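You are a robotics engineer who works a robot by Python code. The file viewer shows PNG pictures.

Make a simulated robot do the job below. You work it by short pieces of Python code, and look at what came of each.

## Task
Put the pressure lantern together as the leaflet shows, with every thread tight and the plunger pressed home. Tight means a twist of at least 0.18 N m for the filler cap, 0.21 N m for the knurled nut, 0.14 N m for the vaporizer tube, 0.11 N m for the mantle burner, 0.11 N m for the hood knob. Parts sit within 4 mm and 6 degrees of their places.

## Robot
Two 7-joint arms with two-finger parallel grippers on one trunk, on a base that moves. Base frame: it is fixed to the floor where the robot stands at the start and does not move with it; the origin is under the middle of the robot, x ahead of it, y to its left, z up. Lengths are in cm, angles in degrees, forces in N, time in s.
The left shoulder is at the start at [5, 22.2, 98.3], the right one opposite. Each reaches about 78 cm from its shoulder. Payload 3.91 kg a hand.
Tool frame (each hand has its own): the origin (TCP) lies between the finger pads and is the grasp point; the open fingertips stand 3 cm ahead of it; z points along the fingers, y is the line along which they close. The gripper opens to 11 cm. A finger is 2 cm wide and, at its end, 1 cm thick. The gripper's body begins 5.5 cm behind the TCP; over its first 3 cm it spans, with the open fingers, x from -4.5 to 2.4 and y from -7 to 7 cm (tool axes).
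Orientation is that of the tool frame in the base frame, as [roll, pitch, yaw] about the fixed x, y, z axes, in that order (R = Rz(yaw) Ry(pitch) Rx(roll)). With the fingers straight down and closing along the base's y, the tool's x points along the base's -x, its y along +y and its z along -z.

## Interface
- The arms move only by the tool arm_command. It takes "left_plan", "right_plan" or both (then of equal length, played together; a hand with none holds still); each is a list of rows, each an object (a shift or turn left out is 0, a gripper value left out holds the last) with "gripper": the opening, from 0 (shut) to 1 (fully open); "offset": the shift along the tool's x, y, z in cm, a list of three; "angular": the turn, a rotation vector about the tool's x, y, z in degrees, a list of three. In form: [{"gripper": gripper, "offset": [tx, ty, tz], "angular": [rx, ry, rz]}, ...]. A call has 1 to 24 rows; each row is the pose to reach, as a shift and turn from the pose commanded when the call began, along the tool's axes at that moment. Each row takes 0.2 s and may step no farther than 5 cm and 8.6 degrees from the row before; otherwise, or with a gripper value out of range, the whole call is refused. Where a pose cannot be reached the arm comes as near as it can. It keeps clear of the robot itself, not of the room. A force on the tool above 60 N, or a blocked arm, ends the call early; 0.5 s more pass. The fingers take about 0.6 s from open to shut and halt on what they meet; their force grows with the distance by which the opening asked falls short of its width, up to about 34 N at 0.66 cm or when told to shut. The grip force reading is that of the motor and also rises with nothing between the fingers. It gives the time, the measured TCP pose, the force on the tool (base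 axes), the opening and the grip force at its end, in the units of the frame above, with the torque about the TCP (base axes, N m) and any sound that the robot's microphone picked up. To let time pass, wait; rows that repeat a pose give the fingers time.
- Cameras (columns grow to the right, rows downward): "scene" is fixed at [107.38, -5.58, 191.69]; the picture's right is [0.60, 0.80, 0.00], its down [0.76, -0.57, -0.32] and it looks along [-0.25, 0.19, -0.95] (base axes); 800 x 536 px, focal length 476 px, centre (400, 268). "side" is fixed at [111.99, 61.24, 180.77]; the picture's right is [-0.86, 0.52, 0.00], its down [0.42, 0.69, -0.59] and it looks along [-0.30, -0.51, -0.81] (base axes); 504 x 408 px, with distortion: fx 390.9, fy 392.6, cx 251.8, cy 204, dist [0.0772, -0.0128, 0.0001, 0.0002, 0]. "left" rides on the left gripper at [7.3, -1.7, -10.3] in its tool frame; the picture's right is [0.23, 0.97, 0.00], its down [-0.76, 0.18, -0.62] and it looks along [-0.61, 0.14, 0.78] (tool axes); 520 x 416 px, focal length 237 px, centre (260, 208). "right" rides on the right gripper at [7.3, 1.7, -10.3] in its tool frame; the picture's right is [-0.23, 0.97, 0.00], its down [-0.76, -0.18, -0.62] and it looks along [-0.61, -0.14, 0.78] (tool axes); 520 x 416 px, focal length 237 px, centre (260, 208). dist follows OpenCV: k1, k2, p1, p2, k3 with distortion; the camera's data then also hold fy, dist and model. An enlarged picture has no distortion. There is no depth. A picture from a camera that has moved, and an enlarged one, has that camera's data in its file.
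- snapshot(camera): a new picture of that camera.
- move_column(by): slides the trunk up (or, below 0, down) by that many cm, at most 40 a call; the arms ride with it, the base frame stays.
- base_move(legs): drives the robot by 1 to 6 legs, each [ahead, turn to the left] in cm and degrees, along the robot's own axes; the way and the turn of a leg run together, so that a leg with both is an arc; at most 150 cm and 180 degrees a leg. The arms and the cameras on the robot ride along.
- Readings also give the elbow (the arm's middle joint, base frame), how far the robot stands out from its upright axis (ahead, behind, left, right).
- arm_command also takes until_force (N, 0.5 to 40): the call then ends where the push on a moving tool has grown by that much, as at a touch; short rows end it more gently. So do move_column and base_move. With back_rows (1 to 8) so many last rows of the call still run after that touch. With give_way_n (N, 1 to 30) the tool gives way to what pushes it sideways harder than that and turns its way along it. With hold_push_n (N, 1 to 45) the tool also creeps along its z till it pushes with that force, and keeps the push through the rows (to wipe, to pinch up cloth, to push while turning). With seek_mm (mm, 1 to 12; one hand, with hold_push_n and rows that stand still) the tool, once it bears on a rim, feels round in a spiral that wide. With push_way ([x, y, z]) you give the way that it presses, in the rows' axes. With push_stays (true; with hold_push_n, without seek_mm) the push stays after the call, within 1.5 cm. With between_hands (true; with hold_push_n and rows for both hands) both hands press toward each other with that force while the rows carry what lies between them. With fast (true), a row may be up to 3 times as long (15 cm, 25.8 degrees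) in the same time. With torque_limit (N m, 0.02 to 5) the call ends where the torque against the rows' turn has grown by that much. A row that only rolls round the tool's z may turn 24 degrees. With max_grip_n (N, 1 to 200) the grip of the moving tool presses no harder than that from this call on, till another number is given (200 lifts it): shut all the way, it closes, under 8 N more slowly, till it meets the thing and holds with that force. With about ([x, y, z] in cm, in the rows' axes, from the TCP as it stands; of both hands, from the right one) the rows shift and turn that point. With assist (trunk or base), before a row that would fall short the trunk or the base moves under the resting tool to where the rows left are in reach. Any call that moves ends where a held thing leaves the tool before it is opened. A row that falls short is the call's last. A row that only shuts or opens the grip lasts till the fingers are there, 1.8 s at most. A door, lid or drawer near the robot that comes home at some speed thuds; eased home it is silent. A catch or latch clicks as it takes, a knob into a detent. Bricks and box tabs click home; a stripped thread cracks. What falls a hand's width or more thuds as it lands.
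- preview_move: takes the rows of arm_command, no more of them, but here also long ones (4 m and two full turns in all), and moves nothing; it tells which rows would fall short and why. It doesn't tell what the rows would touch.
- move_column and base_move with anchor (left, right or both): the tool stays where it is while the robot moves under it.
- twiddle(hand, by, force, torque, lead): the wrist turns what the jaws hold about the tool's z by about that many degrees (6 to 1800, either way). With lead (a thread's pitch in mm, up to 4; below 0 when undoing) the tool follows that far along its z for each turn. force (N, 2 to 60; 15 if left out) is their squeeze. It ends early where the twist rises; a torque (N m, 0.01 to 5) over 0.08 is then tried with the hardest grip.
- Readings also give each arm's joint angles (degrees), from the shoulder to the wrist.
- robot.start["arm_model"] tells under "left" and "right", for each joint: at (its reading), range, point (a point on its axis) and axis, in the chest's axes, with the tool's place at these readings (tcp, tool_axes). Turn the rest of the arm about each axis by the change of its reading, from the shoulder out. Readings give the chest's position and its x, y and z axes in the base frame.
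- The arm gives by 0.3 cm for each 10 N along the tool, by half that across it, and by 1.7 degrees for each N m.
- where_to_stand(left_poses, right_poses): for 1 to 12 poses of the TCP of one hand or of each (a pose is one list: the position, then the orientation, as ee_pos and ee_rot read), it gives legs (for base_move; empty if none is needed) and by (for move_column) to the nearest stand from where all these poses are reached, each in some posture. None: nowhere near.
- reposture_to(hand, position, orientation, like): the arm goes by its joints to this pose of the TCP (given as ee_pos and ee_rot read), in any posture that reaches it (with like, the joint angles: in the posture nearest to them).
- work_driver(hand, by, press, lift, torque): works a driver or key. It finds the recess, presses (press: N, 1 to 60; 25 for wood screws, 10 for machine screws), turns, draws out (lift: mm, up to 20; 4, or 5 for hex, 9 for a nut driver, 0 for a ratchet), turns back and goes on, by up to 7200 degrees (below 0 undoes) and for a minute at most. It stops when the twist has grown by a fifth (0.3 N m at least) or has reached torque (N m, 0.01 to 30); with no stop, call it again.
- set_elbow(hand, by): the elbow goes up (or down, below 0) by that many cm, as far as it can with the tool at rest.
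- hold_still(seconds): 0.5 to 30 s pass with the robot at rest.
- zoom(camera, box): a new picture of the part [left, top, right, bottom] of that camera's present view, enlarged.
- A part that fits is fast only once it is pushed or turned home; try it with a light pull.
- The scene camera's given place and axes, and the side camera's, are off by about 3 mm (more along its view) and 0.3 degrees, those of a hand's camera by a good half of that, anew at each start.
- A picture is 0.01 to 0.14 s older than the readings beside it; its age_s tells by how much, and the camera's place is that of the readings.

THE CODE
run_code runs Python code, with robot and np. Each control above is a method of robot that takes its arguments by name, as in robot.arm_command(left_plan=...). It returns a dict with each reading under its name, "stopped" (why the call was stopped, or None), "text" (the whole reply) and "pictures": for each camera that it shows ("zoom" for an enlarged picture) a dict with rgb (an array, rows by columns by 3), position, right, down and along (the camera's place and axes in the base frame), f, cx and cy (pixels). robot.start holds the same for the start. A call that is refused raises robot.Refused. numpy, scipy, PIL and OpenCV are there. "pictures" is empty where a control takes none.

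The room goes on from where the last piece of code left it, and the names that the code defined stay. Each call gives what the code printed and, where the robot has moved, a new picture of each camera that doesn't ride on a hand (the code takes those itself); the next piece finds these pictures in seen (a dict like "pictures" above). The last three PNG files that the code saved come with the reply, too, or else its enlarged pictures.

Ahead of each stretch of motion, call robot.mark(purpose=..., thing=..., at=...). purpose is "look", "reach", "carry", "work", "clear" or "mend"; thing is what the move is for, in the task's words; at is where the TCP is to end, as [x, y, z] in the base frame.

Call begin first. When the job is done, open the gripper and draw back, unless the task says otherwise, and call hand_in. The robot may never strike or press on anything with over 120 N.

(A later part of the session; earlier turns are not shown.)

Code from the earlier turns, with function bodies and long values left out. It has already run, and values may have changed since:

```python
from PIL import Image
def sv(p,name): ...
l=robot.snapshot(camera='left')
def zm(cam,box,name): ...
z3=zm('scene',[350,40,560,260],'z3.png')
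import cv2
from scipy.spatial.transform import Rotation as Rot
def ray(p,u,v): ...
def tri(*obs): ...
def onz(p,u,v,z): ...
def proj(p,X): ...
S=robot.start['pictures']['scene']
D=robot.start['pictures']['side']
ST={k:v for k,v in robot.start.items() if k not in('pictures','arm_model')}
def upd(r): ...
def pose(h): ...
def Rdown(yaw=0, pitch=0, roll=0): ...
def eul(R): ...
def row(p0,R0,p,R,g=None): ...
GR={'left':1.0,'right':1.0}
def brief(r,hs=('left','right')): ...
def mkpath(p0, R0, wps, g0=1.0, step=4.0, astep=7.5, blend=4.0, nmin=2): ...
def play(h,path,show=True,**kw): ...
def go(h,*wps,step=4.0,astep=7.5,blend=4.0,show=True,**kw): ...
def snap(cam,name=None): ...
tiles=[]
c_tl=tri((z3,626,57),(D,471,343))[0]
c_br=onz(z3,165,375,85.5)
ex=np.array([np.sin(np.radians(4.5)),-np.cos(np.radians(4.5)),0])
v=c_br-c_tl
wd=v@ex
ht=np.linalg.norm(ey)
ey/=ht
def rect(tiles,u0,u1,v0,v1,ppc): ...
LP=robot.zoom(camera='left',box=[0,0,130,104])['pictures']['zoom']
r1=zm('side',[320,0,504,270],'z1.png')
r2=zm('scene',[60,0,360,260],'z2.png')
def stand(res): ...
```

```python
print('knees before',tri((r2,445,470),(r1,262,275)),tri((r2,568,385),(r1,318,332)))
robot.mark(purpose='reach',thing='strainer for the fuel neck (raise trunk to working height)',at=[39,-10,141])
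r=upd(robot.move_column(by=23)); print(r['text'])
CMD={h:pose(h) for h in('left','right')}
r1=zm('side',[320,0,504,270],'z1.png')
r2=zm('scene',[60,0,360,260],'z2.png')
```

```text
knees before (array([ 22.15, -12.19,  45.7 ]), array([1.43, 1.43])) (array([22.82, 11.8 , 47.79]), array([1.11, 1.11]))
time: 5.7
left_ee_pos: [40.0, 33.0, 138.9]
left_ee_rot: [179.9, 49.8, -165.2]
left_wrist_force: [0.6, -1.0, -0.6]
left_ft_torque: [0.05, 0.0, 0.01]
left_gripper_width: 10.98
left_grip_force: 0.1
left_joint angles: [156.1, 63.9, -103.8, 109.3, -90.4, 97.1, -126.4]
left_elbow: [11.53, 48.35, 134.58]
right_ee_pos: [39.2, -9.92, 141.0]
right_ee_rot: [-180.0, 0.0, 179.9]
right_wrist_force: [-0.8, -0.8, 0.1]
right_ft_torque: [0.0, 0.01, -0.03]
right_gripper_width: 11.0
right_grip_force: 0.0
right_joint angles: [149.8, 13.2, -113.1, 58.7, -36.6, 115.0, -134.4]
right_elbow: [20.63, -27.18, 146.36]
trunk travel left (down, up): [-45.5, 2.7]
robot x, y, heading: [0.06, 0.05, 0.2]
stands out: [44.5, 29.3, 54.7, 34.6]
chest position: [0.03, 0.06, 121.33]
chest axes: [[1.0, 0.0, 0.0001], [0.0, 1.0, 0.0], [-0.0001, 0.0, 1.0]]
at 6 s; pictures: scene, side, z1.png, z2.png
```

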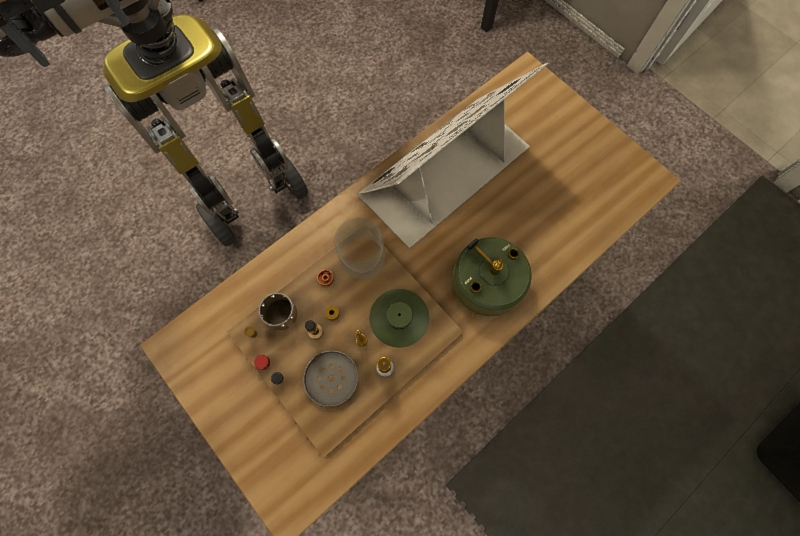

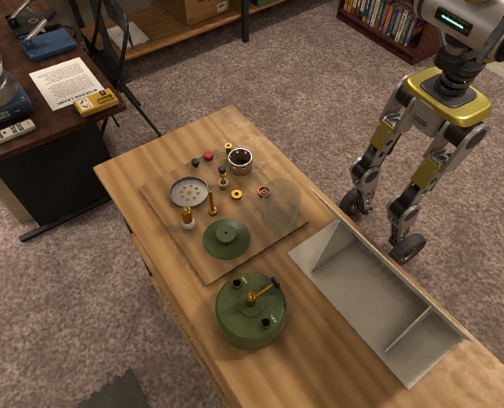

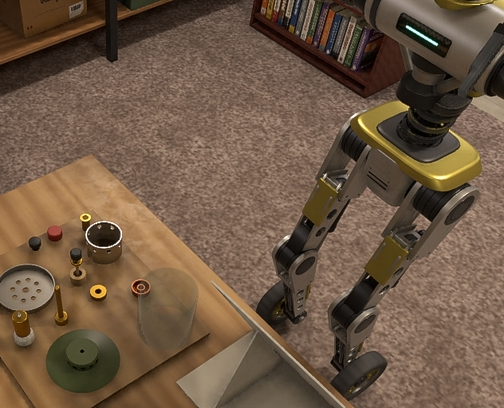

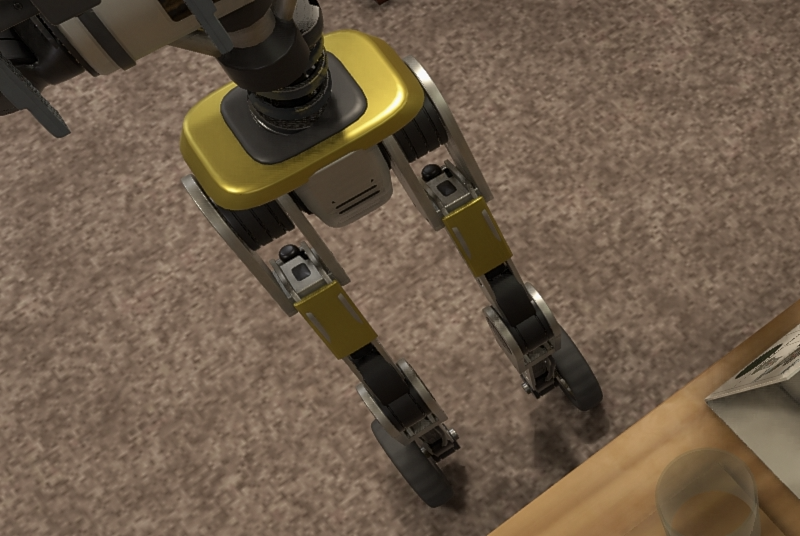

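```python
print('knees',tri((r2,402,400),(r1,288,255)),tri((r2,530,320),(r1,343,318)))
print('wheel front',onz(r2,445,503,10),onz(r2,598,407,10))
AM=robot.start['arm_model']
def fk(h,q,full=False):
    m=AM[h];R=np.eye(3);t=np.zeros(3);pts=[];axs=[]
    for i in range(7):
        a=R@np.array(m['axis'][i]);a/=np.linalg.norm(a);p=R@np.array(m['point'][i])+t
        pts.append(p);axs.append(a)
        Ri=Rot.from_rotvec(a*np.radians(q[i]-m['at'][i])).as_matrix()
        R=Ri@R;t=Ri@(t-p)+p
    tcp=R@np.array(m['tcp'])+t;Rt=R@np.array(m['tool_axes']).T
    return (tcp,Rt,np.array(pts),np.array(axs)) if full else (tcp,Rt)
print(fk('left',ST['left_joint angles'])[0]+ST['chest position'],eul(Rot.from_matrix(fk('left',ST['left_joint angles'])[1])))
from scipy.optimize import least_squares
def ik(h,p,R,q0,base,wq=0.02):
    Rb=Rot.from_euler('z',base[2],degrees=True);pc=Rb.inv().apply(np.array(p,float)-np.array([base[0],base[1],base[3]]));Rc=(Rb.inv()*R)
    rg=np.array(AM[h]['range'])
    def f(q):
        t,Rt=fk(h,q);return np.r_[(t-pc)*10,(Rc.inv()*Rot.from_matrix(Rt)).as_rotvec(degrees=True)*3,wq*(q-q0)]
    s=least_squares(f,np.clip(q0,rg[:,0]+.1,rg[:,1]-.1),bounds=(rg[:,0],rg[:,1]))
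    el=Rb.apply(fk(h,s.x,True)[2][3])+np.array([base[0],base[1],base[3]])
    return s.x,np.linalg.norm(s.fun[:3])/10,el
T={'fuel':(93.5,36.2,96),'stemhi':(94,30,126),'cap':(78.6,-21.5,89),'sleeve':(72,-20,91),'burner':(95.7,-1,95),'cup':(71,.4,89),'glass':(72,11,95),'glasshi':(72,11,125),'plate':(90.5,-11.5,89)}
for base in [(33,22,30,121.3),(34,15,30,121.3),(35,20,15,121.3),(32,14,45,121.3)]:
    print(base)
    for k,p in T.items():
        q,e,el=ik('right',p,Rdown(0),np.array([90,50,-80,60,-30,70,-100.]),base)
        print('  ',k,q.round(0),round(e,2),el.round(0))
for hand in ['right']:
    ps=[list(p)+list(eul(Rdown(0))) for p in T.values()]
    res=robot.where_to_stand(right_poses=ps);print(res['text'],stand(res))
```

```text
knees (array([ 12.62, -11.44,  50.98]), array([0.36, 0.36])) (array([12.98, 12.59, 50.16]), array([1.16, 1.16]))
wheel front [  9.46 -17.74  10.  ] [10.17 18.19 10.  ]
[ 40.05  33.12 138.87] [ 179.87   49.77 -165.32]
(33, 22, 30, 121.3)
   fuel [  92.   18. -113.   49.  -73.   75. -122.] 0.0 [ 77.  13. 122.]
   stemhi [ 120.   18. -108.   35.  -67.  109. -133.] 0.0 [ 74.  12. 135.]
   cap [  64.  112. -102.   95.  -82.   53. -170.] 0.0 [ 55. -24. 125.]
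   sleeve [  62.  124. -102.  111.  -87.   51. -165.] 0.0 [ 50. -24. 128.]
   burner [  86.   75. -100.   77.  -88.   77. -148.] 0.0 [ 71. -14. 120.]
   cup [  66.  101. -102.  134. -114.   62. -111.] 0.0 [ 60. -22. 122.]
   glass [  78.   82.  -96.  137. -104.   79.  -94.] 0.0 [ 68. -17. 120.]
   glasshi [142.  70. -99. 119. -53. 115. -94.] 0.0 [ 69. -14. 131.]
   plate [  73.   89.  -98.   81.  -86.   65. -159.] 0.0 [ 65. -19. 120.]
(34, 15, 30, 121.3)
   fuel [  87.   -3. -115.   18.  -67.   80. -131.] 0.01 [ 73.  16. 119.]
   stemhi [ 115.   -1. -112.    8.  -65.  110. -141.] 0.45 [ 72.  14. 133.]
   cap [  63.  111. -100.  108.  -92.   54. -153.] 0.0 [ 57. -30. 125.]
   sleeve [  62.  122. -101.  124.  -97.   53. -147.] 0.0 [ 52. -31. 128.]
   burner [  89.   69. -102.   82.  -89.   77. -137.] 0.0 [ 74. -19. 121.]
   cup [  68.   87. -102.  137. -117.   68.  -95.] 0.0 [ 67. -26. 120.]
   glass [  83.   65. -100.  133. -103.   80.  -80.] 0.0 [ 75. -17. 119.]
   glasshi [122.  57. -79. 116. -55. 114. -81.] 0.0 [ 74. -15. 131.]
   plate [  75.   85.  -99.   90.  -91.   66. -145.] 0.0 [ 68. -25. 120.]
(35, 20, 15, 121.3)
   fuel [  85.  -19. -115.    8.  -67.   79. -139.] 0.81 [ 69.  18. 118.]
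   stemhi [ 115.  -12. -108.    8.  -63.  106. -144.] 1.47 [ 69.  14. 133.]
   cap [  71.   93.  -97.   98.  -93.   64. -159.] 0.0 [ 54. -29. 121.]
   sleeve [  67.  104.  -95.  115.  -97.   63. -153.] 0.0 [ 48. -30. 123.]
   burner [  92.   48. -109.   69.  -82.   75. -146.] 0.0 [ 72. -15. 121.]
   cup [  74.   75. -103.  129. -113.   71. -106.] 0.0 [ 62. -25. 118.]
   glass [  87.   54. -103.  127. -101.   79.  -90.] 0.0 [ 70. -17. 120.]
   glasshi [122.  48. -82. 111. -57. 110. -94.] 0.0 [ 68. -15. 133.]
   plate [  83.   65. -106.   77.  -88.   67. -153.] 0.0 [ 66. -22. 119.]
(32, 14, 45, 121.3)
   fuel [  93.   29. -113.   50.  -74.   75. -116.] 0.0 [ 79.  12. 122.]
   stemhi [ 122.   29. -109.   40.  -70.  109. -126.] 0.0 [ 77.   9. 135.]
   cap [  60.  126. -110.  106.  -82.   44. -161.] 0.0 [ 59. -26. 129.]
   sleeve [  57.  137. -111.  121.  -90.   41. -156.] 0.0 [ 54. -26. 132.]
   burner [  78.   91.  -92.   87.  -89.   76. -138.] 0.0 [ 73. -18. 121.]
   cup [  65.  108. -107.  140. -119.   59.  -96.] 0.0 [ 67. -23. 124.]
   glass [  76.   88.  -95.  140. -105.   78.  -81.] 0.0 [ 74. -17. 120.]
   glasshi [ 157.   73. -113.  122.  -50.  115.  -81.] 0.0 [ 74. -15. 131.]
   plate [  66.  104.  -98.   92.  -85.   58. -149.] 0.0 [ 69. -22. 123.]
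legs: None
by: None None
at 6 s; pictures: scene, side
```

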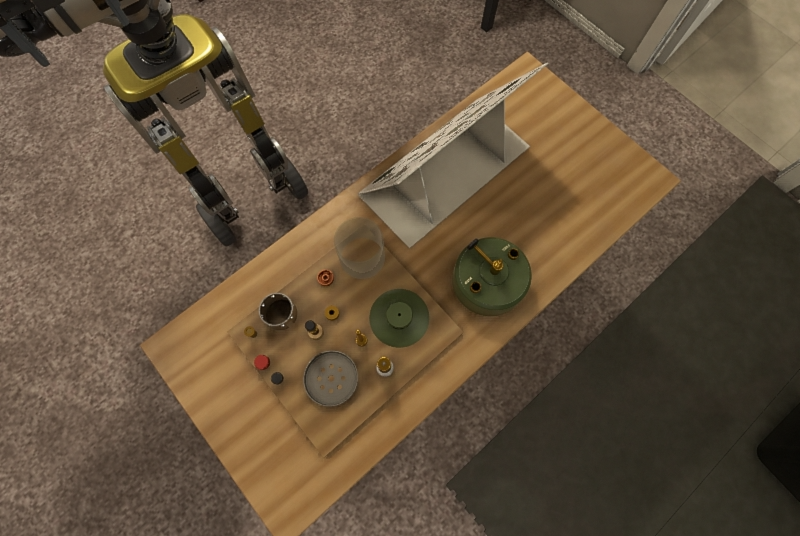

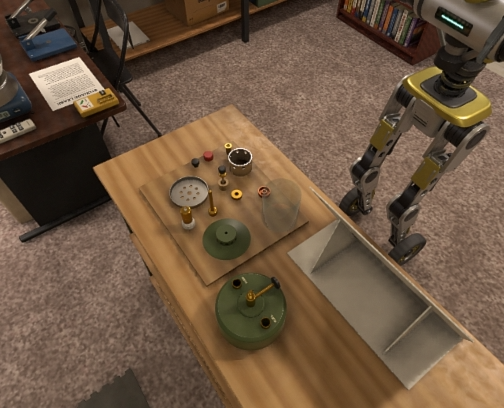

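```python
L0=l['pictures']['left'];R0p=robot.start['pictures']['right']
for a,b in [((193,121),(307,113)),((238,128),(353,98)),((235,167),(356,140)),((120,70),(212,106)),((380,112),(492,13)),((62,91),(196,136)),((144,120),(262,131))]:
    print(tri((L0,*a),(R0p,*b)))
Image.fromarray(np.vstack([cv2.resize(L0['rgb'][:240],None,fx=2,fy=2,interpolation=cv2.INTER_CUBIC),cv2.resize(R0p['rgb'][:240],None,fx=2,fy=2,interpolation=cv2.INTER_CUBIC)])).save('z1.png')
Rn=snap('right','r.png');Ln=snap('left','l.png')
```

```text
(array([58.1 ,  1.1 , 50.41]), array([0.16, 0.16]))
(array([56.65, 15.09, 51.33]), array([0.09, 0.09]))
(array([70.93, 16.45, 50.5 ]), array([0.14, 0.14]))
(array([ 58.07, -36.99,  12.55]), array([0.32, 0.32]))
(array([49.07, 74.96, 16.15]), array([0.77, 0.77]))
(array([ 57.68, -36.42,  50.04]), array([0.35, 0.35]))
(array([ 61.38, -14.22,  49.16]), array([0.24, 0.24]))
at 6 s; pictures: z1.png, r.png, l.png
```

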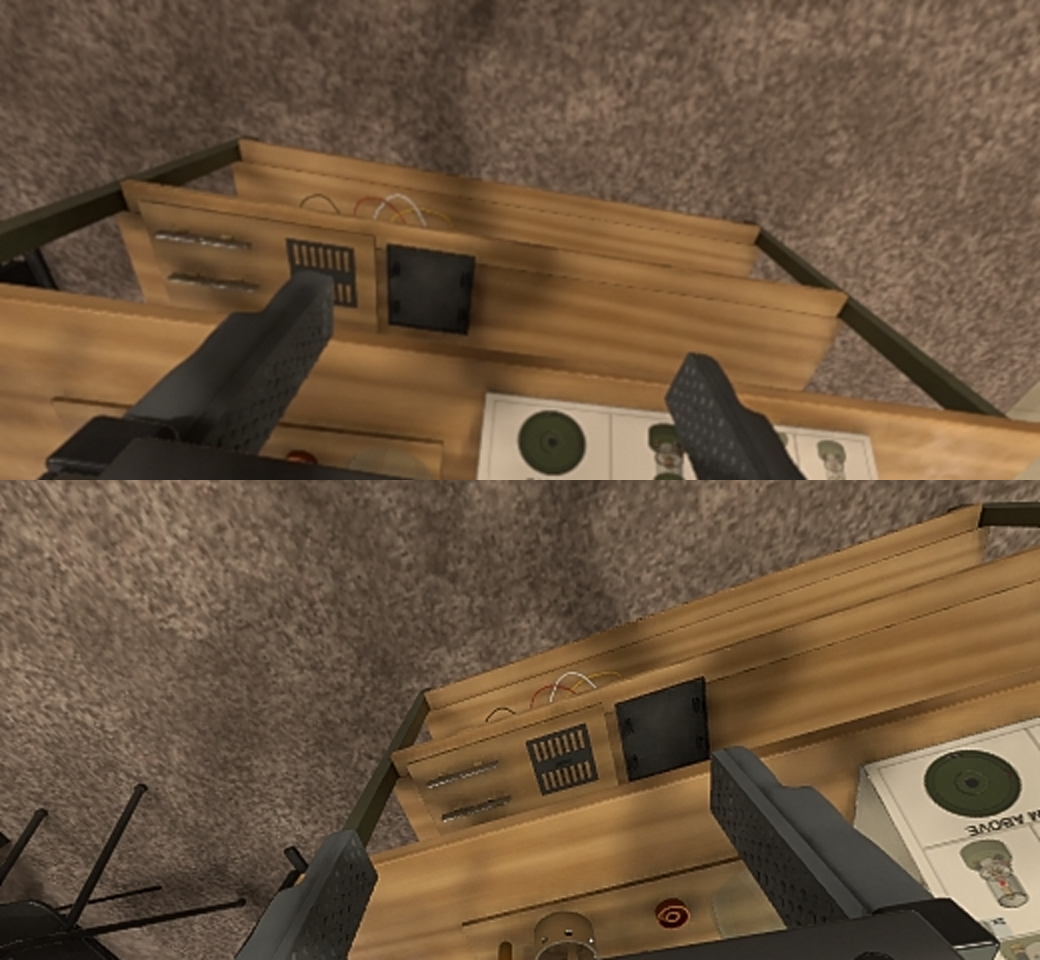

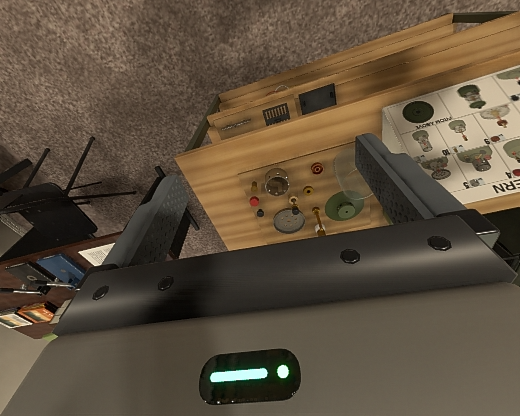

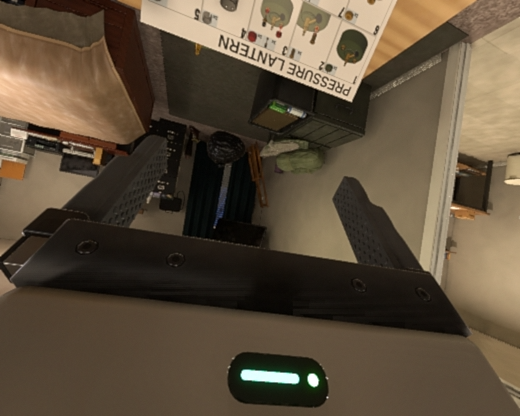

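```python
k1=zm('side',[330,150,420,230],'z1.png')
k2=zm('scene',[160,150,280,250],'z2.png')
from PIL import ImageDraw
def draw(p,name,curves=(),pts=(),scale=1,rot=0):
    im=Image.fromarray(p['rgb'])
    if scale!=1: im=im.resize((int(im.width*scale),int(im.height*scale)),Image.BICUBIC)
    d=ImageDraw.Draw(im)
    cols=['cyan','magenta','lime','red','blue','yellow','white']
    for i,c in enumerate(curves):
        uv=(proj(p,c)+0.5)*scale-0.5; d.line([tuple(x) for x in uv],fill=cols[i%7],width=1)
    for i,c in enumerate(pts):
        u,v=(proj(p,c)+0.5)*scale-0.5; d.line([(u-4,v),(u+4,v)],fill=cols[i%7]);d.line([(u,v-4),(u,v+4)],fill=cols[i%7])
    if rot: im=im.rotate(rot)
    im.save(name)
def circ(c,r,e1=(1,0,0),e2=(0,1,0),n=72):
    a=np.linspace(0,2*np.pi,n+1)[:,None];return np.array(c,float)+r*(np.cos(a)*np.array(e1)+np.sin(a)*np.array(e2))
cs=[circ((11,y,47),5.5,(1,0,0),(0,0,1)) for y in(-15.5,-9)]+[circ((0,-18,10),10,(1,0,0),(0,0,1))]
draw(k1,'z1.png',cs,scale=1.5);draw(k2,'z2.png',cs)
print(onz(S,487,28,0),onz(S,556,5,0),onz(S,632,68,0),onz(S,775,190,0))
```

```text
[-19.38 146.16   0.  ] [ -9.24 184.61   0.  ] [ 42.89 186.96  -0.  ] [128.92 189.39   0.  ]
at 6 s; pictures: z1.png, z2.png
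```

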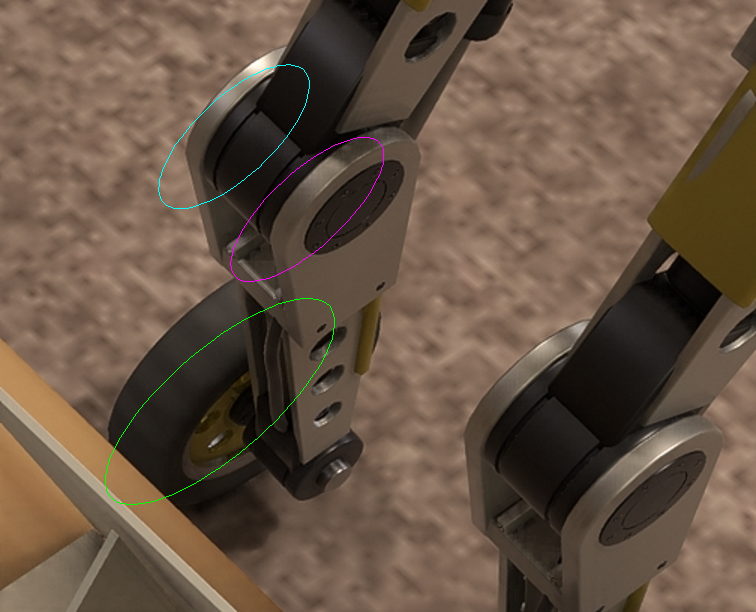

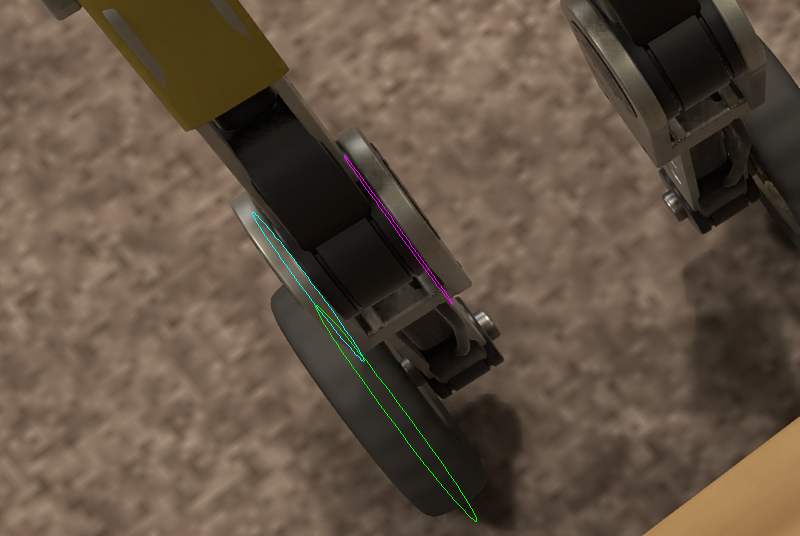

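```python
robot.mark(purpose='reach',thing='lantern parts and tank (drive to the table)',at=[62,45,141])
r=upd(robot.base_move(legs=[[0,39.4],[37.0,5.4]])); print(r['text'])
CMD={h:pose(h) for h in('left','right')}
Ra=snap('right','r.png')
```

```text
time: 14.0
left_ee_pos: [31.8, 71.89, 138.89]
left_ee_rot: [180.0, 50.0, -123.0]
left_wrist_force: [-0.1, 0.2, -0.3]
left_ft_torque: [0.03, 0.02, 0.01]
left_gripper_width: 10.98
left_grip_force: 0.0
left_joint angles: [156.0, 63.9, -103.6, 109.4, -90.6, 97.1, -126.2]
left_elbow: [0.2, 63.74, 134.66]
right_ee_pos: [59.85, 39.45, 140.99]
right_ee_rot: [180.0, -0.1, -138.0]
right_wrist_force: [0.5, 0.0, 0.0]
right_ft_torque: [-0.01, 0.02, 0.02]
right_gripper_width: 11.0
right_grip_force: 0.0
right_joint angles: [149.8, 13.1, -113.0, 58.4, -36.7, 115.2, -134.5]
right_elbow: [57.57, 14.25, 146.29]
trunk travel left (down, up): [-45.5, 2.7]
robot x, y, heading: [24.37, 20.61, 42.1]
stands out: [44.5, 29.3, 54.7, 34.5]
chest position: [24.34, 20.54, 121.27]
chest axes: [[0.7416, 0.6709, 0.0], [-0.6709, 0.7416, 0.0], [0.0, 0.0, 1.0]]
stops so far: 1
stopped in leg 2: the robot was blocked (the scanner: something stands in the base's way); the commanded pose is now the measured one
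at 14 s; pictures: scene, side, r.png
```

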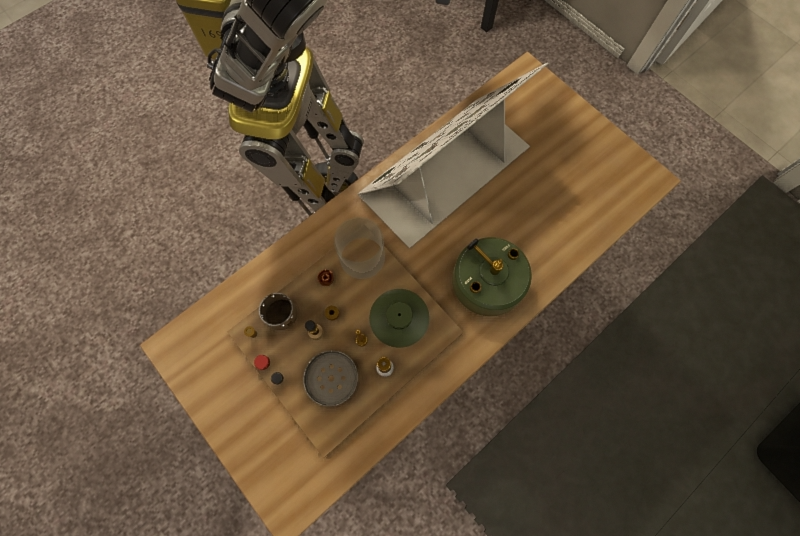

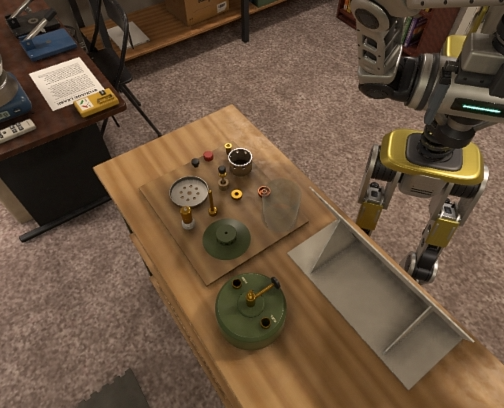

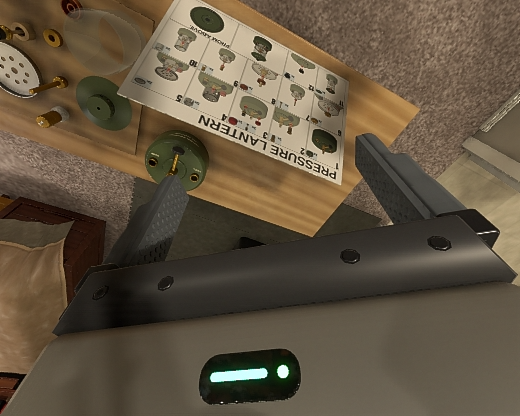

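```python
T2={'fuel':(93.5,36.2,96,20),'fuelhi':(93.5,36.2,106,20),'stemhi':(94,30,124,20),'cap':(78.6,-21.5,89,-45),'knob':(83.7,-20.7,89,-45),'sleeve':(72,-20,91,-45),'burner':(95.7,-1,95,-20),'cup':(71,.4,89,-20),'glass':(72,11,95,0),'glasshi':(75,13,118,0),'plate':(90.5,-11.5,89,-30)}
for hd in [56,62,70]:
    base=(24.34,20.54,hd,121.3);print(base)
    for k,p in T2.items():
        q,e,el=ik('right',p[:3],Rdown(p[3]),np.array([90,60,-100,60,-70,70,-120.]),base)
        print('  ',k,q.round(0),round(e,2),el.round(0))
```

```text
(24.34, 20.54, 56, 121.3)
   fuel [  91.   55. -106.   54.  -80.   77. -146.] 0.0 [ 75.  15. 121.]
   fuelhi [ 102.   56. -105.   55.  -82.   90. -146.] 0.0 [ 75.  14. 125.]
   stemhi [ 124.   53. -106.   43.  -85.  113. -156.] 0.0 [ 74.  13. 132.]
   cap [  82.  132. -120.   74.  -73.   57. -143.] 0.0 [ 55. -16. 123.]
   knob [  86.  123. -121.   63.  -70.   61. -145.] 0.0 [ 59. -14. 121.]
   sleeve [  74.  144. -117.   93.  -76.   53. -138.] 0.0 [ 49. -17. 127.]
   burner [  84.  100. -102.   61.  -80.   75. -144.] 0.0 [ 68.  -7. 121.]
   cup [  71.  131. -115.  124. -102.   51. -110.] 0.0 [ 55. -15. 126.]
   glass [  79.  120. -100.  132.  -99.   71. -111.] 0.0 [ 60. -14. 124.]
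   glasshi [  79.  110.  -49.  119.  -71.  115. -110.] 0.0 [ 64. -11. 124.]
   plate [  84.  109. -119.   61.  -69.   61. -148.] 0.0 [ 65. -10. 121.]
(24.34, 20.54, 62, 121.3)
   fuel [  91.   67. -106.   62.  -82.   77. -144.] 0.0 [ 76.  14. 121.]
   fuelhi [ 104.   68. -103.   63.  -85.   92. -143.] 0.0 [ 76.  13. 124.]
   stemhi [ 132.   64. -110.   51.  -88.  115. -154.] 0.0 [ 75.  13. 131.]
   cap [  84.  139. -122.   70.  -72.   59. -148.] 0.0 [ 55. -14. 122.]
   knob [  89.  130. -122.   58.  -70.   63. -149.] 0.0 [ 59. -12. 121.]
   sleeve [  69.  147. -124.   89.  -65.   47. -147.] 0.0 [ 51. -14. 129.]
   burner [  82.  108. -103.   62.  -78.   73. -146.] 0.0 [ 68.  -6. 122.]
   cup [  69.  139. -118.  123. -100.   46. -114.] 0.0 [ 55. -13. 128.]
   glass [  76.  131. -102.  133.  -99.   67. -115.] 0.0 [ 59. -12. 125.]
   glasshi [  83.  121.  -52.  120.  -70.  115. -113.] 0.0 [ 63. -10. 124.]
   plate [  87.  117. -122.   59.  -70.   62. -152.] 0.0 [ 65.  -9. 121.]
(24.34, 20.54, 70, 121.3)
   fuel [  91.   81. -104.   69.  -85.   78. -143.] 0.0 [ 76.  14. 121.]
   fuelhi [ 102.   82.  -97.   70.  -90.   95. -143.] 0.0 [ 76.  13. 122.]
   stemhi [ 163.   72. -143.   57.  -85.  115. -153.] 0.0 [ 75.  12. 131.]
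   cap [  87.  147. -123.   63.  -70.   61. -155.] 0.0 [ 55. -11. 121.]
   knob [  93.  138. -122.   50.  -71.   66. -156.] 0.0 [ 60.  -9. 119.]
   sleeve [  63.  147. -138.   83.  -40.   40. -165.] 0.0 [ 56.  -9. 131.]
   burner [  82.  118. -106.   60.  -74.   72. -151.] 0.0 [ 68.  -3. 123.]
   cup [  64.  147. -124.  121.  -94.   38. -121.] 0.0 [ 56.  -9. 131.]
   glass [  71.  144. -105.  133.  -97.   61. -121.] 0.0 [ 57.  -9. 128.]
   glasshi [  85.  136.  -55.  121.  -69.  115. -119.] 0.0 [ 61.  -9. 124.]
   plate [  91.  127. -123.   54.  -71.   65. -157.] 0.0 [ 65.  -6. 120.]
at 14 s; pictures: none, as the robot has not moved
```

```python
robot.mark(purpose='reach',thing='lantern parts and tank (turn to bring the right shoulder near)',at=[54,48,141])
r=upd(robot.base_move(legs=[[0,14.5]])); print(r['text'])
CMD={h:pose(h) for h in('left','right')}
Rb_=snap('right','r.png')
```

```text
time: 15.6
left_ee_pos: [19.21, 72.11, 138.97]
left_ee_rot: [180.0, 50.0, -109.1]
left_wrist_force: [-0.1, 0.2, 1.0]
left_ft_torque: [-0.01, 0.04, -0.03]
left_gripper_width: 10.98
left_grip_force: 0.0
left_joint angles: [155.9, 63.9, -103.5, 109.4, -90.6, 97.2, -126.1]
left_elbow: [-9.17, 56.96, 134.7]
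right_ee_pos: [54.22, 47.42, 141.08]
right_ee_rot: [179.9, 0.2, -124.1]
right_wrist_force: [0.4, -0.3, -1.1]
right_ft_torque: [0.01, 0.04, 0.01]
right_gripper_width: 11.0
right_grip_force: 0.0
right_joint angles: [149.8, 13.2, -113.0, 58.5, -36.7, 115.2, -134.4]
right_elbow: [58.35, 22.3, 146.33]
trunk travel left (down, up): [-45.5, 2.7]
robot x, y, heading: [24.04, 20.6, 56.4]
stands out: [44.4, 29.3, 54.8, 34.5]
chest position: [24.31, 20.56, 121.27]
chest axes: [[0.5588, 0.8293, 0.0], [-0.8293, 0.5588, -0.0002], [-0.0002, 0.0001, 1.0]]
stops so far: 1
at 16 s; pictures: scene, side, r.png
```

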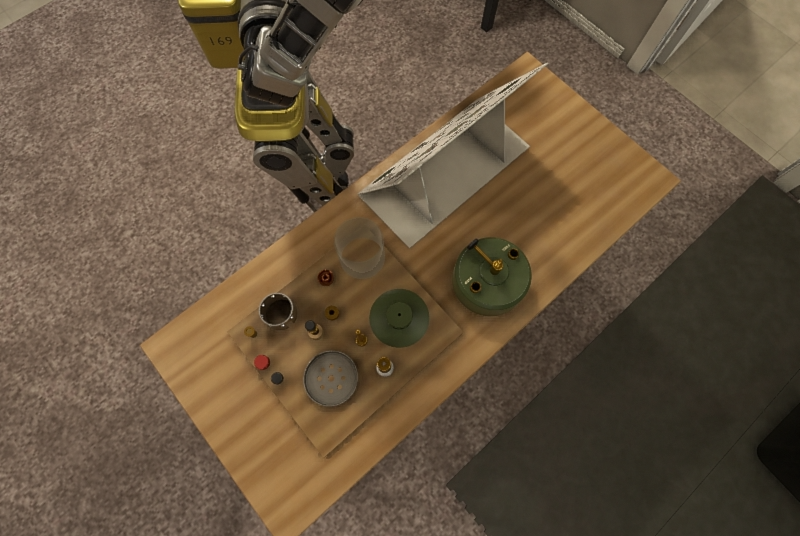

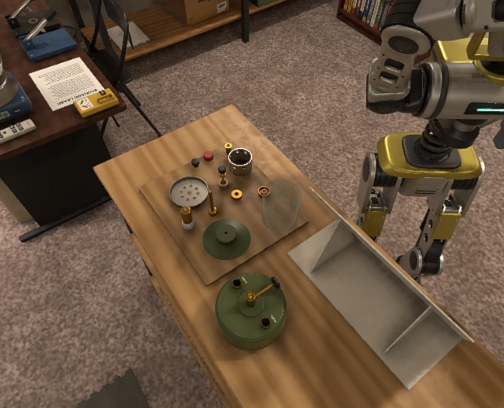

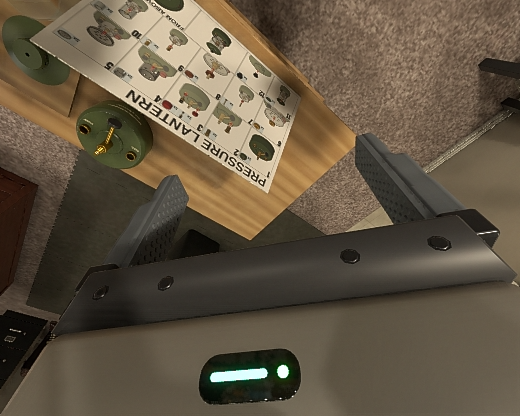

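```python
SZ={'scene':(800,536),'side':(504,408),'left':(520,416),'right':(520,416)}
def zat(cam,X,half,name=None,base=None,minw=None):
    p=base or (robot.start['pictures'][cam] if cam in('scene','side') else snap(cam))
    u,v=proj(p,X);zc=(np.array(X)-p['position'])@p['along'];W,H=SZ[cam]
    hh=max(half*p['f']/zc,(minw or H/12));hh=min(hh,H/2);hw=hh*W/H
    u=np.clip(u,hw,W-hw);v=np.clip(v,hh,H-hh)
    q=robot.zoom(camera=cam,box=[int(round(u-hw)),int(round(v-hh)),int(round(u+hw)),int(round(v+hh))])['pictures']['zoom']
    if name: sv(q,name)
    return q
def sheet(ims,name,cols=2):
    ims=[Image.fromarray(i['rgb']) if isinstance(i,dict) else (Image.open(i).copy() if isinstance(i,str) else i) for i in ims]
    w=max(i.width for i in ims);h=max(i.height for i in ims);rows=(len(ims)+cols-1)//cols
    o=Image.new('RGB',(w*cols,h*rows))
    for k,i in enumerate(ims): o.paste(i,((k%cols)*w,(k//cols)*h))
    o.save(name)
TK0=zat('right',(94,30,94),9)
TKs=zat('scene',(94,30,94),9);TKd=zat('side',(94,30,94),8)
a1=zat('side',(75,-17,88),6);a2=zat('side',(80,-6,89),6);a3=zat('side',(92,-1,90),6);a4=zat('side',(71,8,90),9)
sheet([TK0,TKd,a1,a2,a3,a4],'z1.png',3)
b1=zat('scene',(76,-15,88),6);b2=zat('scene',(84,-3,88),6)
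sheet([TKs,b1,b2],'z2.png',2)
```

```text
at 16 s; pictures: z1.png, z2.png
```

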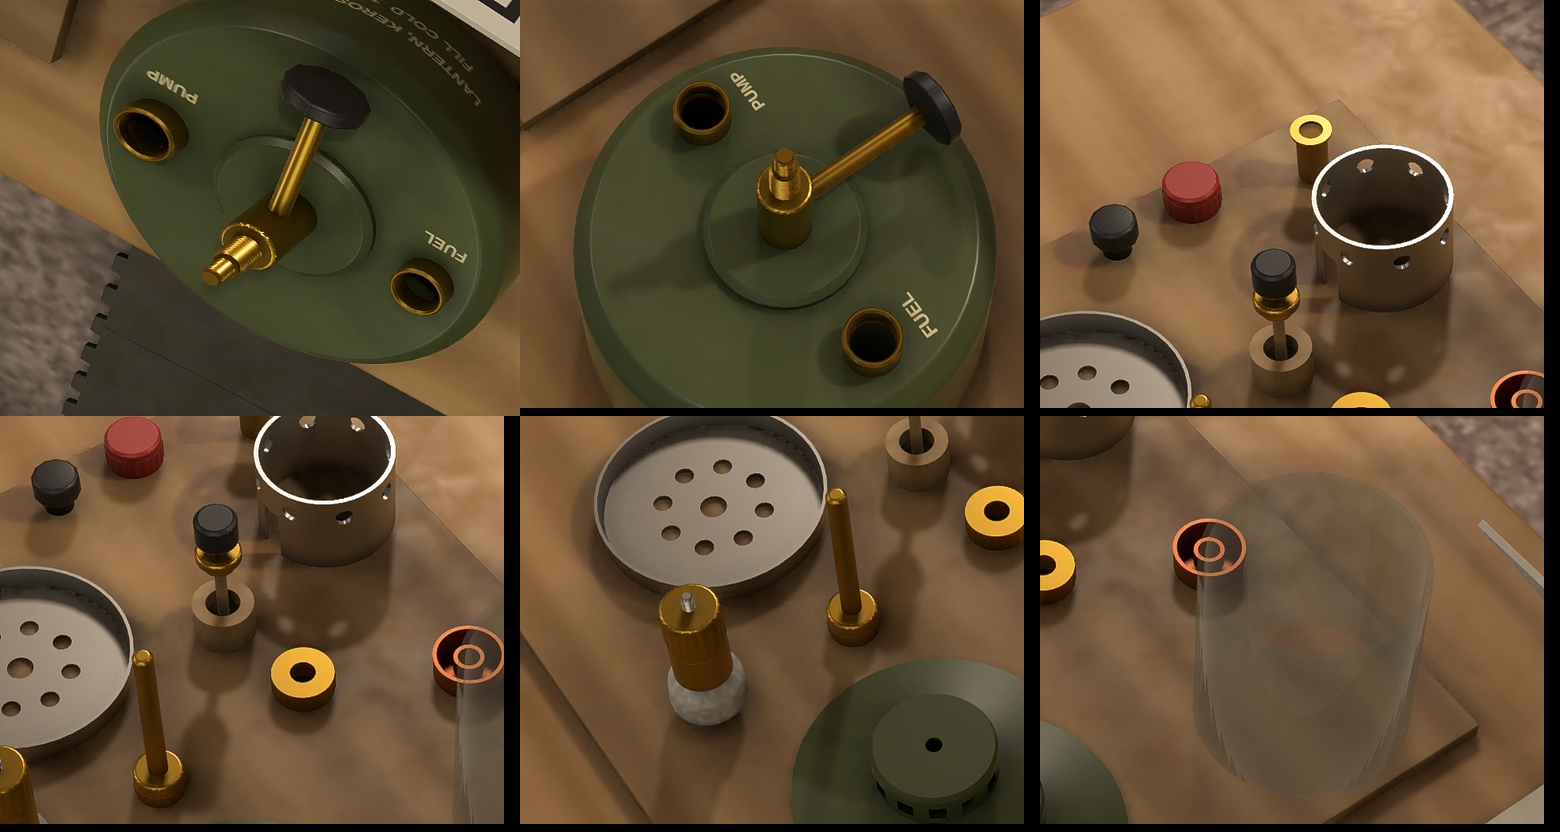

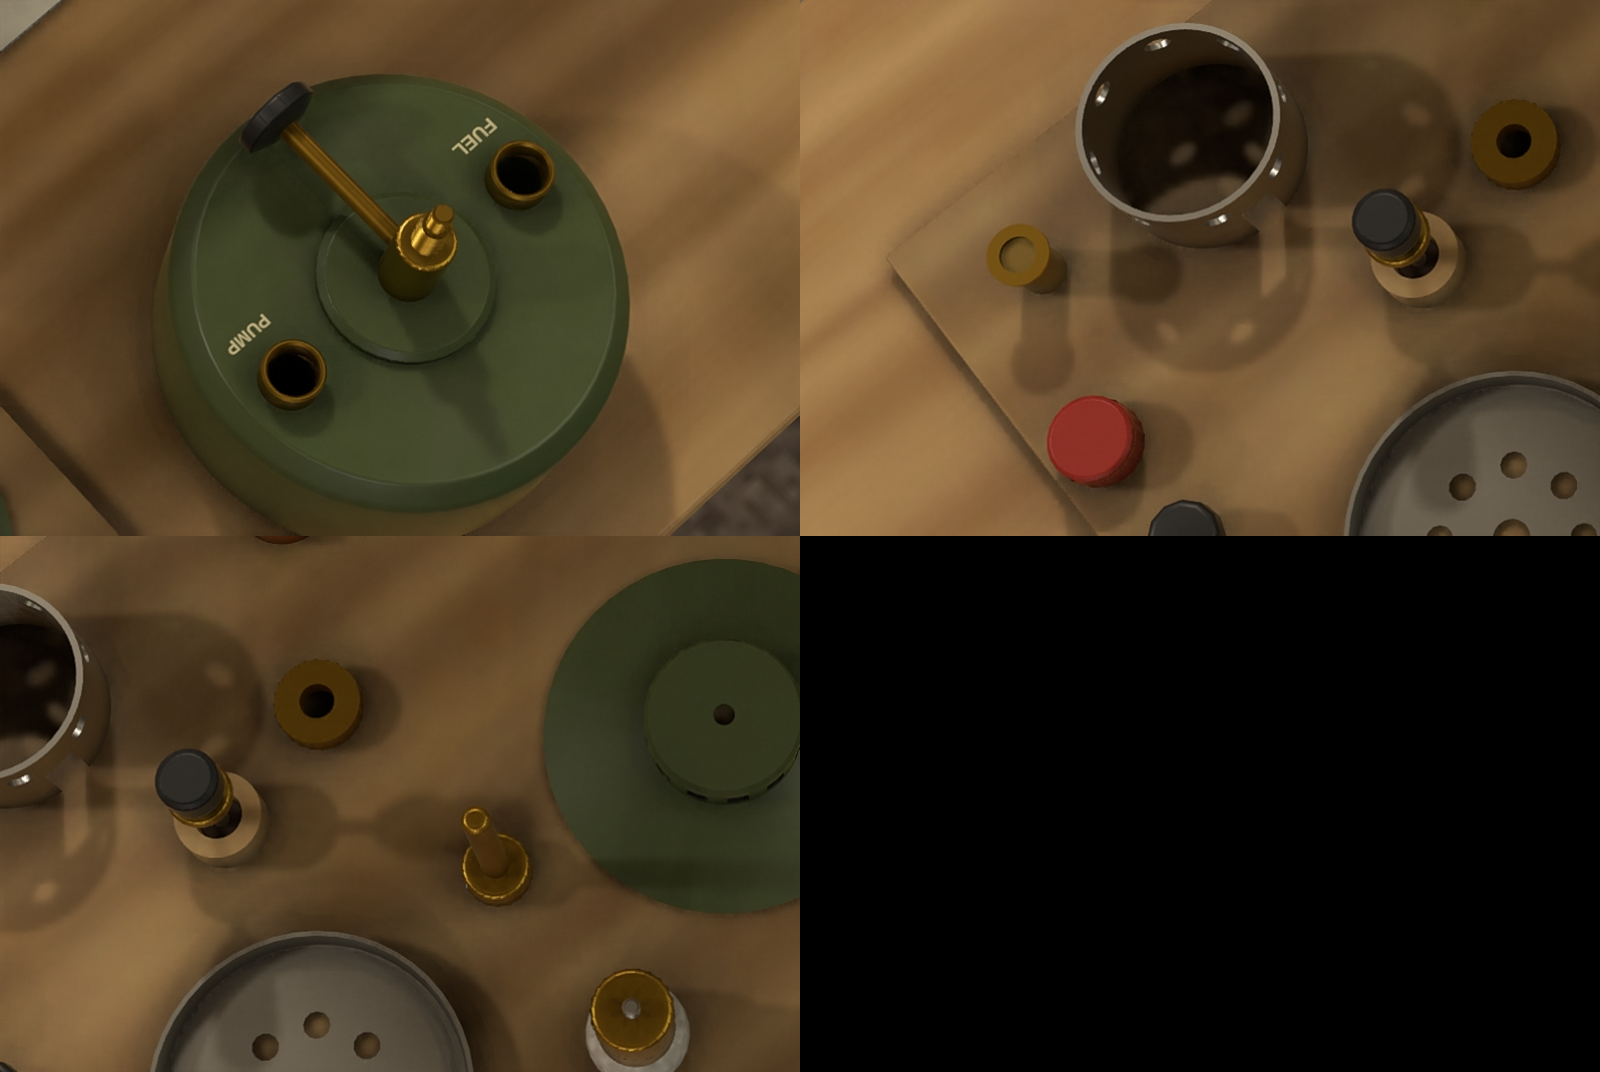

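```python
def prev(h,*wps,**kw):
    p0,R0=CMD[h];path=mkpath(p0,R0,wps,GR[h],**kw)
    idx=np.unique(np.linspace(0,len(path)-1,min(24,len(path))).round().astype(int))
    t=robot.preview_move(**{h+'_plan':[row(p0,R0,*path[i]) for i in idx]})['text'];print(len(path),'rows:',t);return t.startswith('every row is in reach')
wps=[((76,25,130),Rdown(20)),((73,-8,114),Rdown(-25))]
ok=prev('right',*wps,((72.2,-19.8,98),Rdown(-45)),((72.2,-19.8,91),Rdown(-45)),blend=12)
if ok:
    robot.mark(purpose='reach',thing='strainer',at=[73,-8,114])
    go('right',*wps,blend=12);print(ST['right_elbow'],ST['chest position'])
    RA=snap('right','r.png')
```

```text
26 rows: right hand would fall short: row 8, 9, 10, 11, 12, 13, 14, 15, 16, 17, 18, 19, 20, 21, 22, 23, 24 (row 8: joint 1, 6 at its end (1 is at the shoulder); short by 3.6 cm and 4.0 degrees; another posture of the arm reaches the last pose; with assist the robot looks for a place from which the rows are in reach)
at 16 s; pictures: scene, side
```

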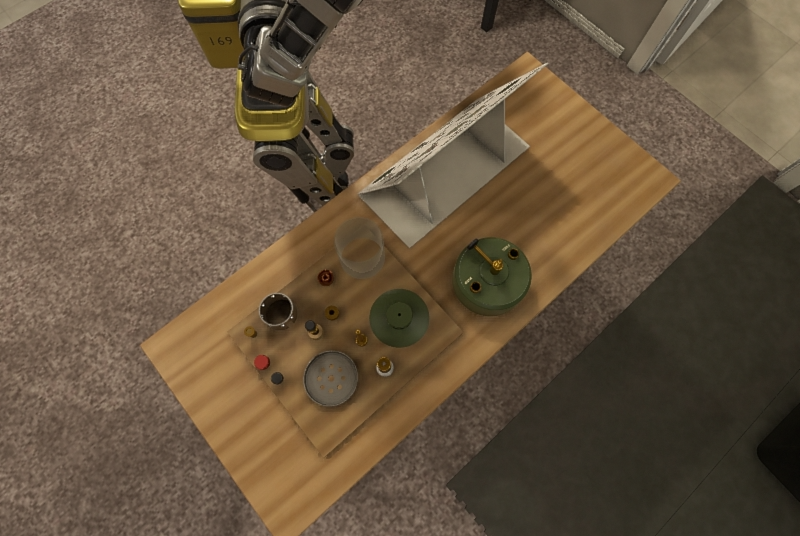

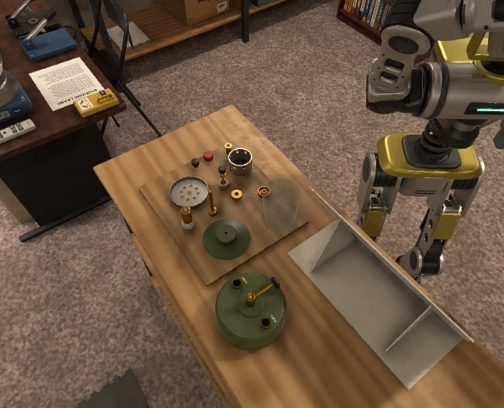

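```python
tail=[((72.2,-19.8,98),Rdown(-45)),((72.2,-19.8,91),Rdown(-45))]
for wps in [[((74,42,120),Rdown(40)),((84,14,112),Rdown(0)),((75,-8,110),Rdown(-25))],
            [((76,40,122),Rdown(40,15)),((84,14,114),Rdown(0,10)),((75,-8,110),Rdown(-25))],
            [((78,36,122),Rdown(35,20)),((76,-8,110),Rdown(-25,5))]]:
    prev('right',*wps,*tail,blend=12)
```

```text
29 rows: right hand would fall short: row 20, 21, 22, 23, 24 (row 20: joint 2, 6 at its end (1 is at the shoulder); short by 0.7 cm and 1.0 degrees; another posture of the arm reaches the last pose; with assist the robot looks for a place from which the rows are in reach)
29 rows: right hand would fall short: row 20, 21, 22, 23, 24 (row 20: joint 2, 6 at its end (1 is at the shoulder); short by 1.0 cm and 1.0 degrees; another posture of the arm reaches the last pose; with assist the robot looks for a place from which the rows are in reach)
28 rows: right hand would fall short: row 20, 21, 22, 23, 24 (row 20: joint 2, 6 at its end (1 is at the shoulder); short by 1.4 cm and 2.0 degrees; another posture of the arm reaches the last pose; with assist the robot looks for a place from which the rows are in reach)
at 16 s; pictures: scene, side
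```

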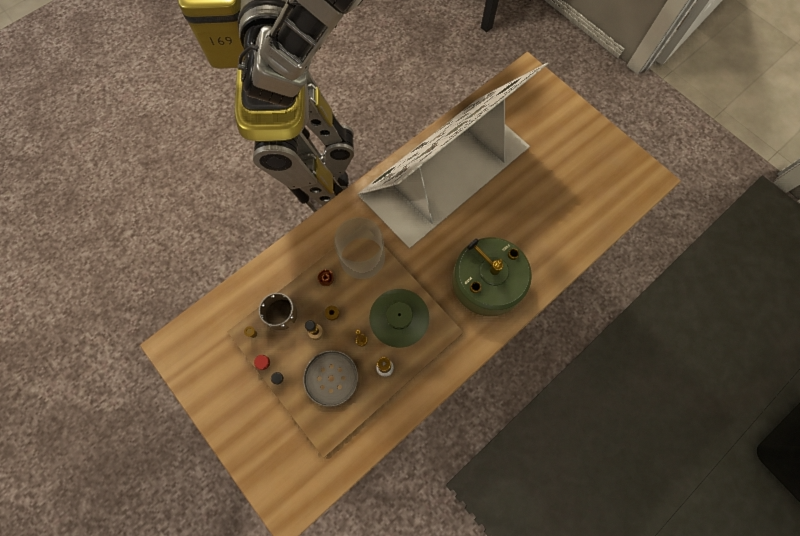

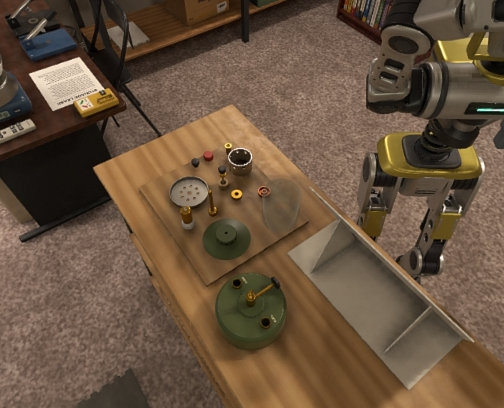

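```python
tail=[((73,-19,96),Rdown(-45)),((72.2,-19.8,91),Rdown(-45))]
for wps in [[((74,42,120),Rdown(40)),((86,16,111),Rdown(0)),((80,-4,104),Rdown(-25))],
            [((74,42,120),Rdown(40)),((86,16,108),Rdown(0)),((78,-6,102),Rdown(-25))]]:
    prev('right',*wps,*tail,blend=12)
base=(24.31,20.56,56.03,121.27)
for p in [(72.2,-19.8),(78.6,-21.5),(71.8,-12.5),(71,0.4),(72,11),(80,-8.5),(88,0)]:
    out=[]
    for zz in range(90,126,4):
        q,e,el=ik('right',(*p,zz),Rdown(-30),np.array([80,120,-110,90,-80,70,-130.]),base,wq=0.005)
        out.append('%d:%.1f'%(zz,e))
    print(p,out)
```

```text
28 rows: every row is in reach
28 rows: every row is in reach
(72.2, -19.8) ['90:0.0', '94:0.0', '98:0.0', '102:0.0', '106:0.9', '110:0.8', '114:0.6', '118:0.6', '122:0.9']
(78.6, -21.5) ['90:0.0', '94:0.0', '98:0.0', '102:0.0', '106:0.0', '110:0.0', '114:0.0', '118:0.0', '122:0.0']
(71.8, -12.5) ['90:0.0', '94:0.0', '98:0.0', '102:0.0', '106:1.2', '110:0.8', '114:0.6', '118:0.6', '122:1.0']
(71, 0.4) ['90:0.0', '94:0.0', '98:0.0', '102:0.0', '106:0.0', '110:0.0', '114:0.0', '118:0.0', '122:0.0']
(72, 11) ['90:0.0', '94:0.0', '98:0.0', '102:0.0', '106:0.0', '110:0.0', '114:0.0', '118:0.0', '122:0.0']
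(80, -8.5) ['90:0.0', '94:0.0', '98:0.0', '102:0.0', '106:0.0', '110:0.0', '114:0.0', '118:0.0', '122:0.0']
(88, 0) ['90:0.0', '94:0.0', '98:0.0', '102:0.0', '106:0.0', '110:0.0', '114:0.0', '118:0.0', '122:0.0']
at 16 s; pictures: scene, side
```

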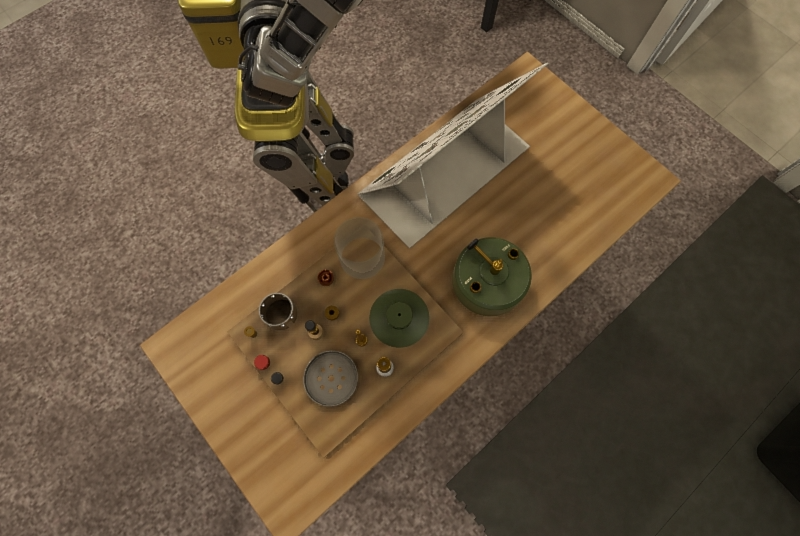

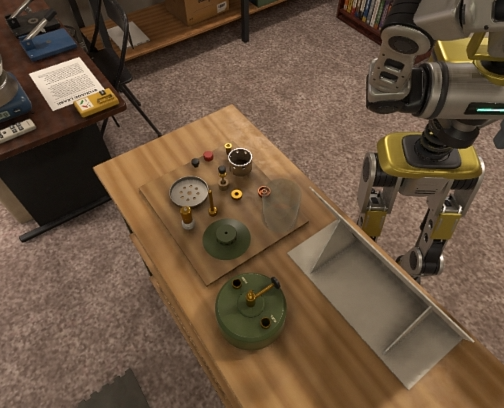

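```python
wps=[((76,42,121.5),Rdown(40)),((87,16,111),Rdown(0)),((80,-4,104),Rdown(-25))]
if prev('right',*wps,*tail,blend=12):
    robot.mark(purpose='reach',thing='strainer',at=[80,-4,104])
    go('right',*wps,blend=12);print(ST['right_elbow'],ST['chest position'])
    RA=snap('right','r.png')
```

```text
28 rows: every row is in reach
t=20.7 stop=None
 right p=[80.14, -3.98, 104.07] r=[179.9, 0.0, 154.9] F=[0.3, 0.4, -1.0] T=[0.03, 0.01, 0.0] w=11.0 gf=0.0 q=[93.9, 133.2, -86.8, 106.6, -90.9, 96.5, -125.6]
 right joints allow a turn about the tool's z of: [300.0, -40.0] | stops so far: 1
[54.42, -16.12, 120.0] [24.29, 20.59, 120.9]
at 21 s; pictures: scene, side, r.png
```

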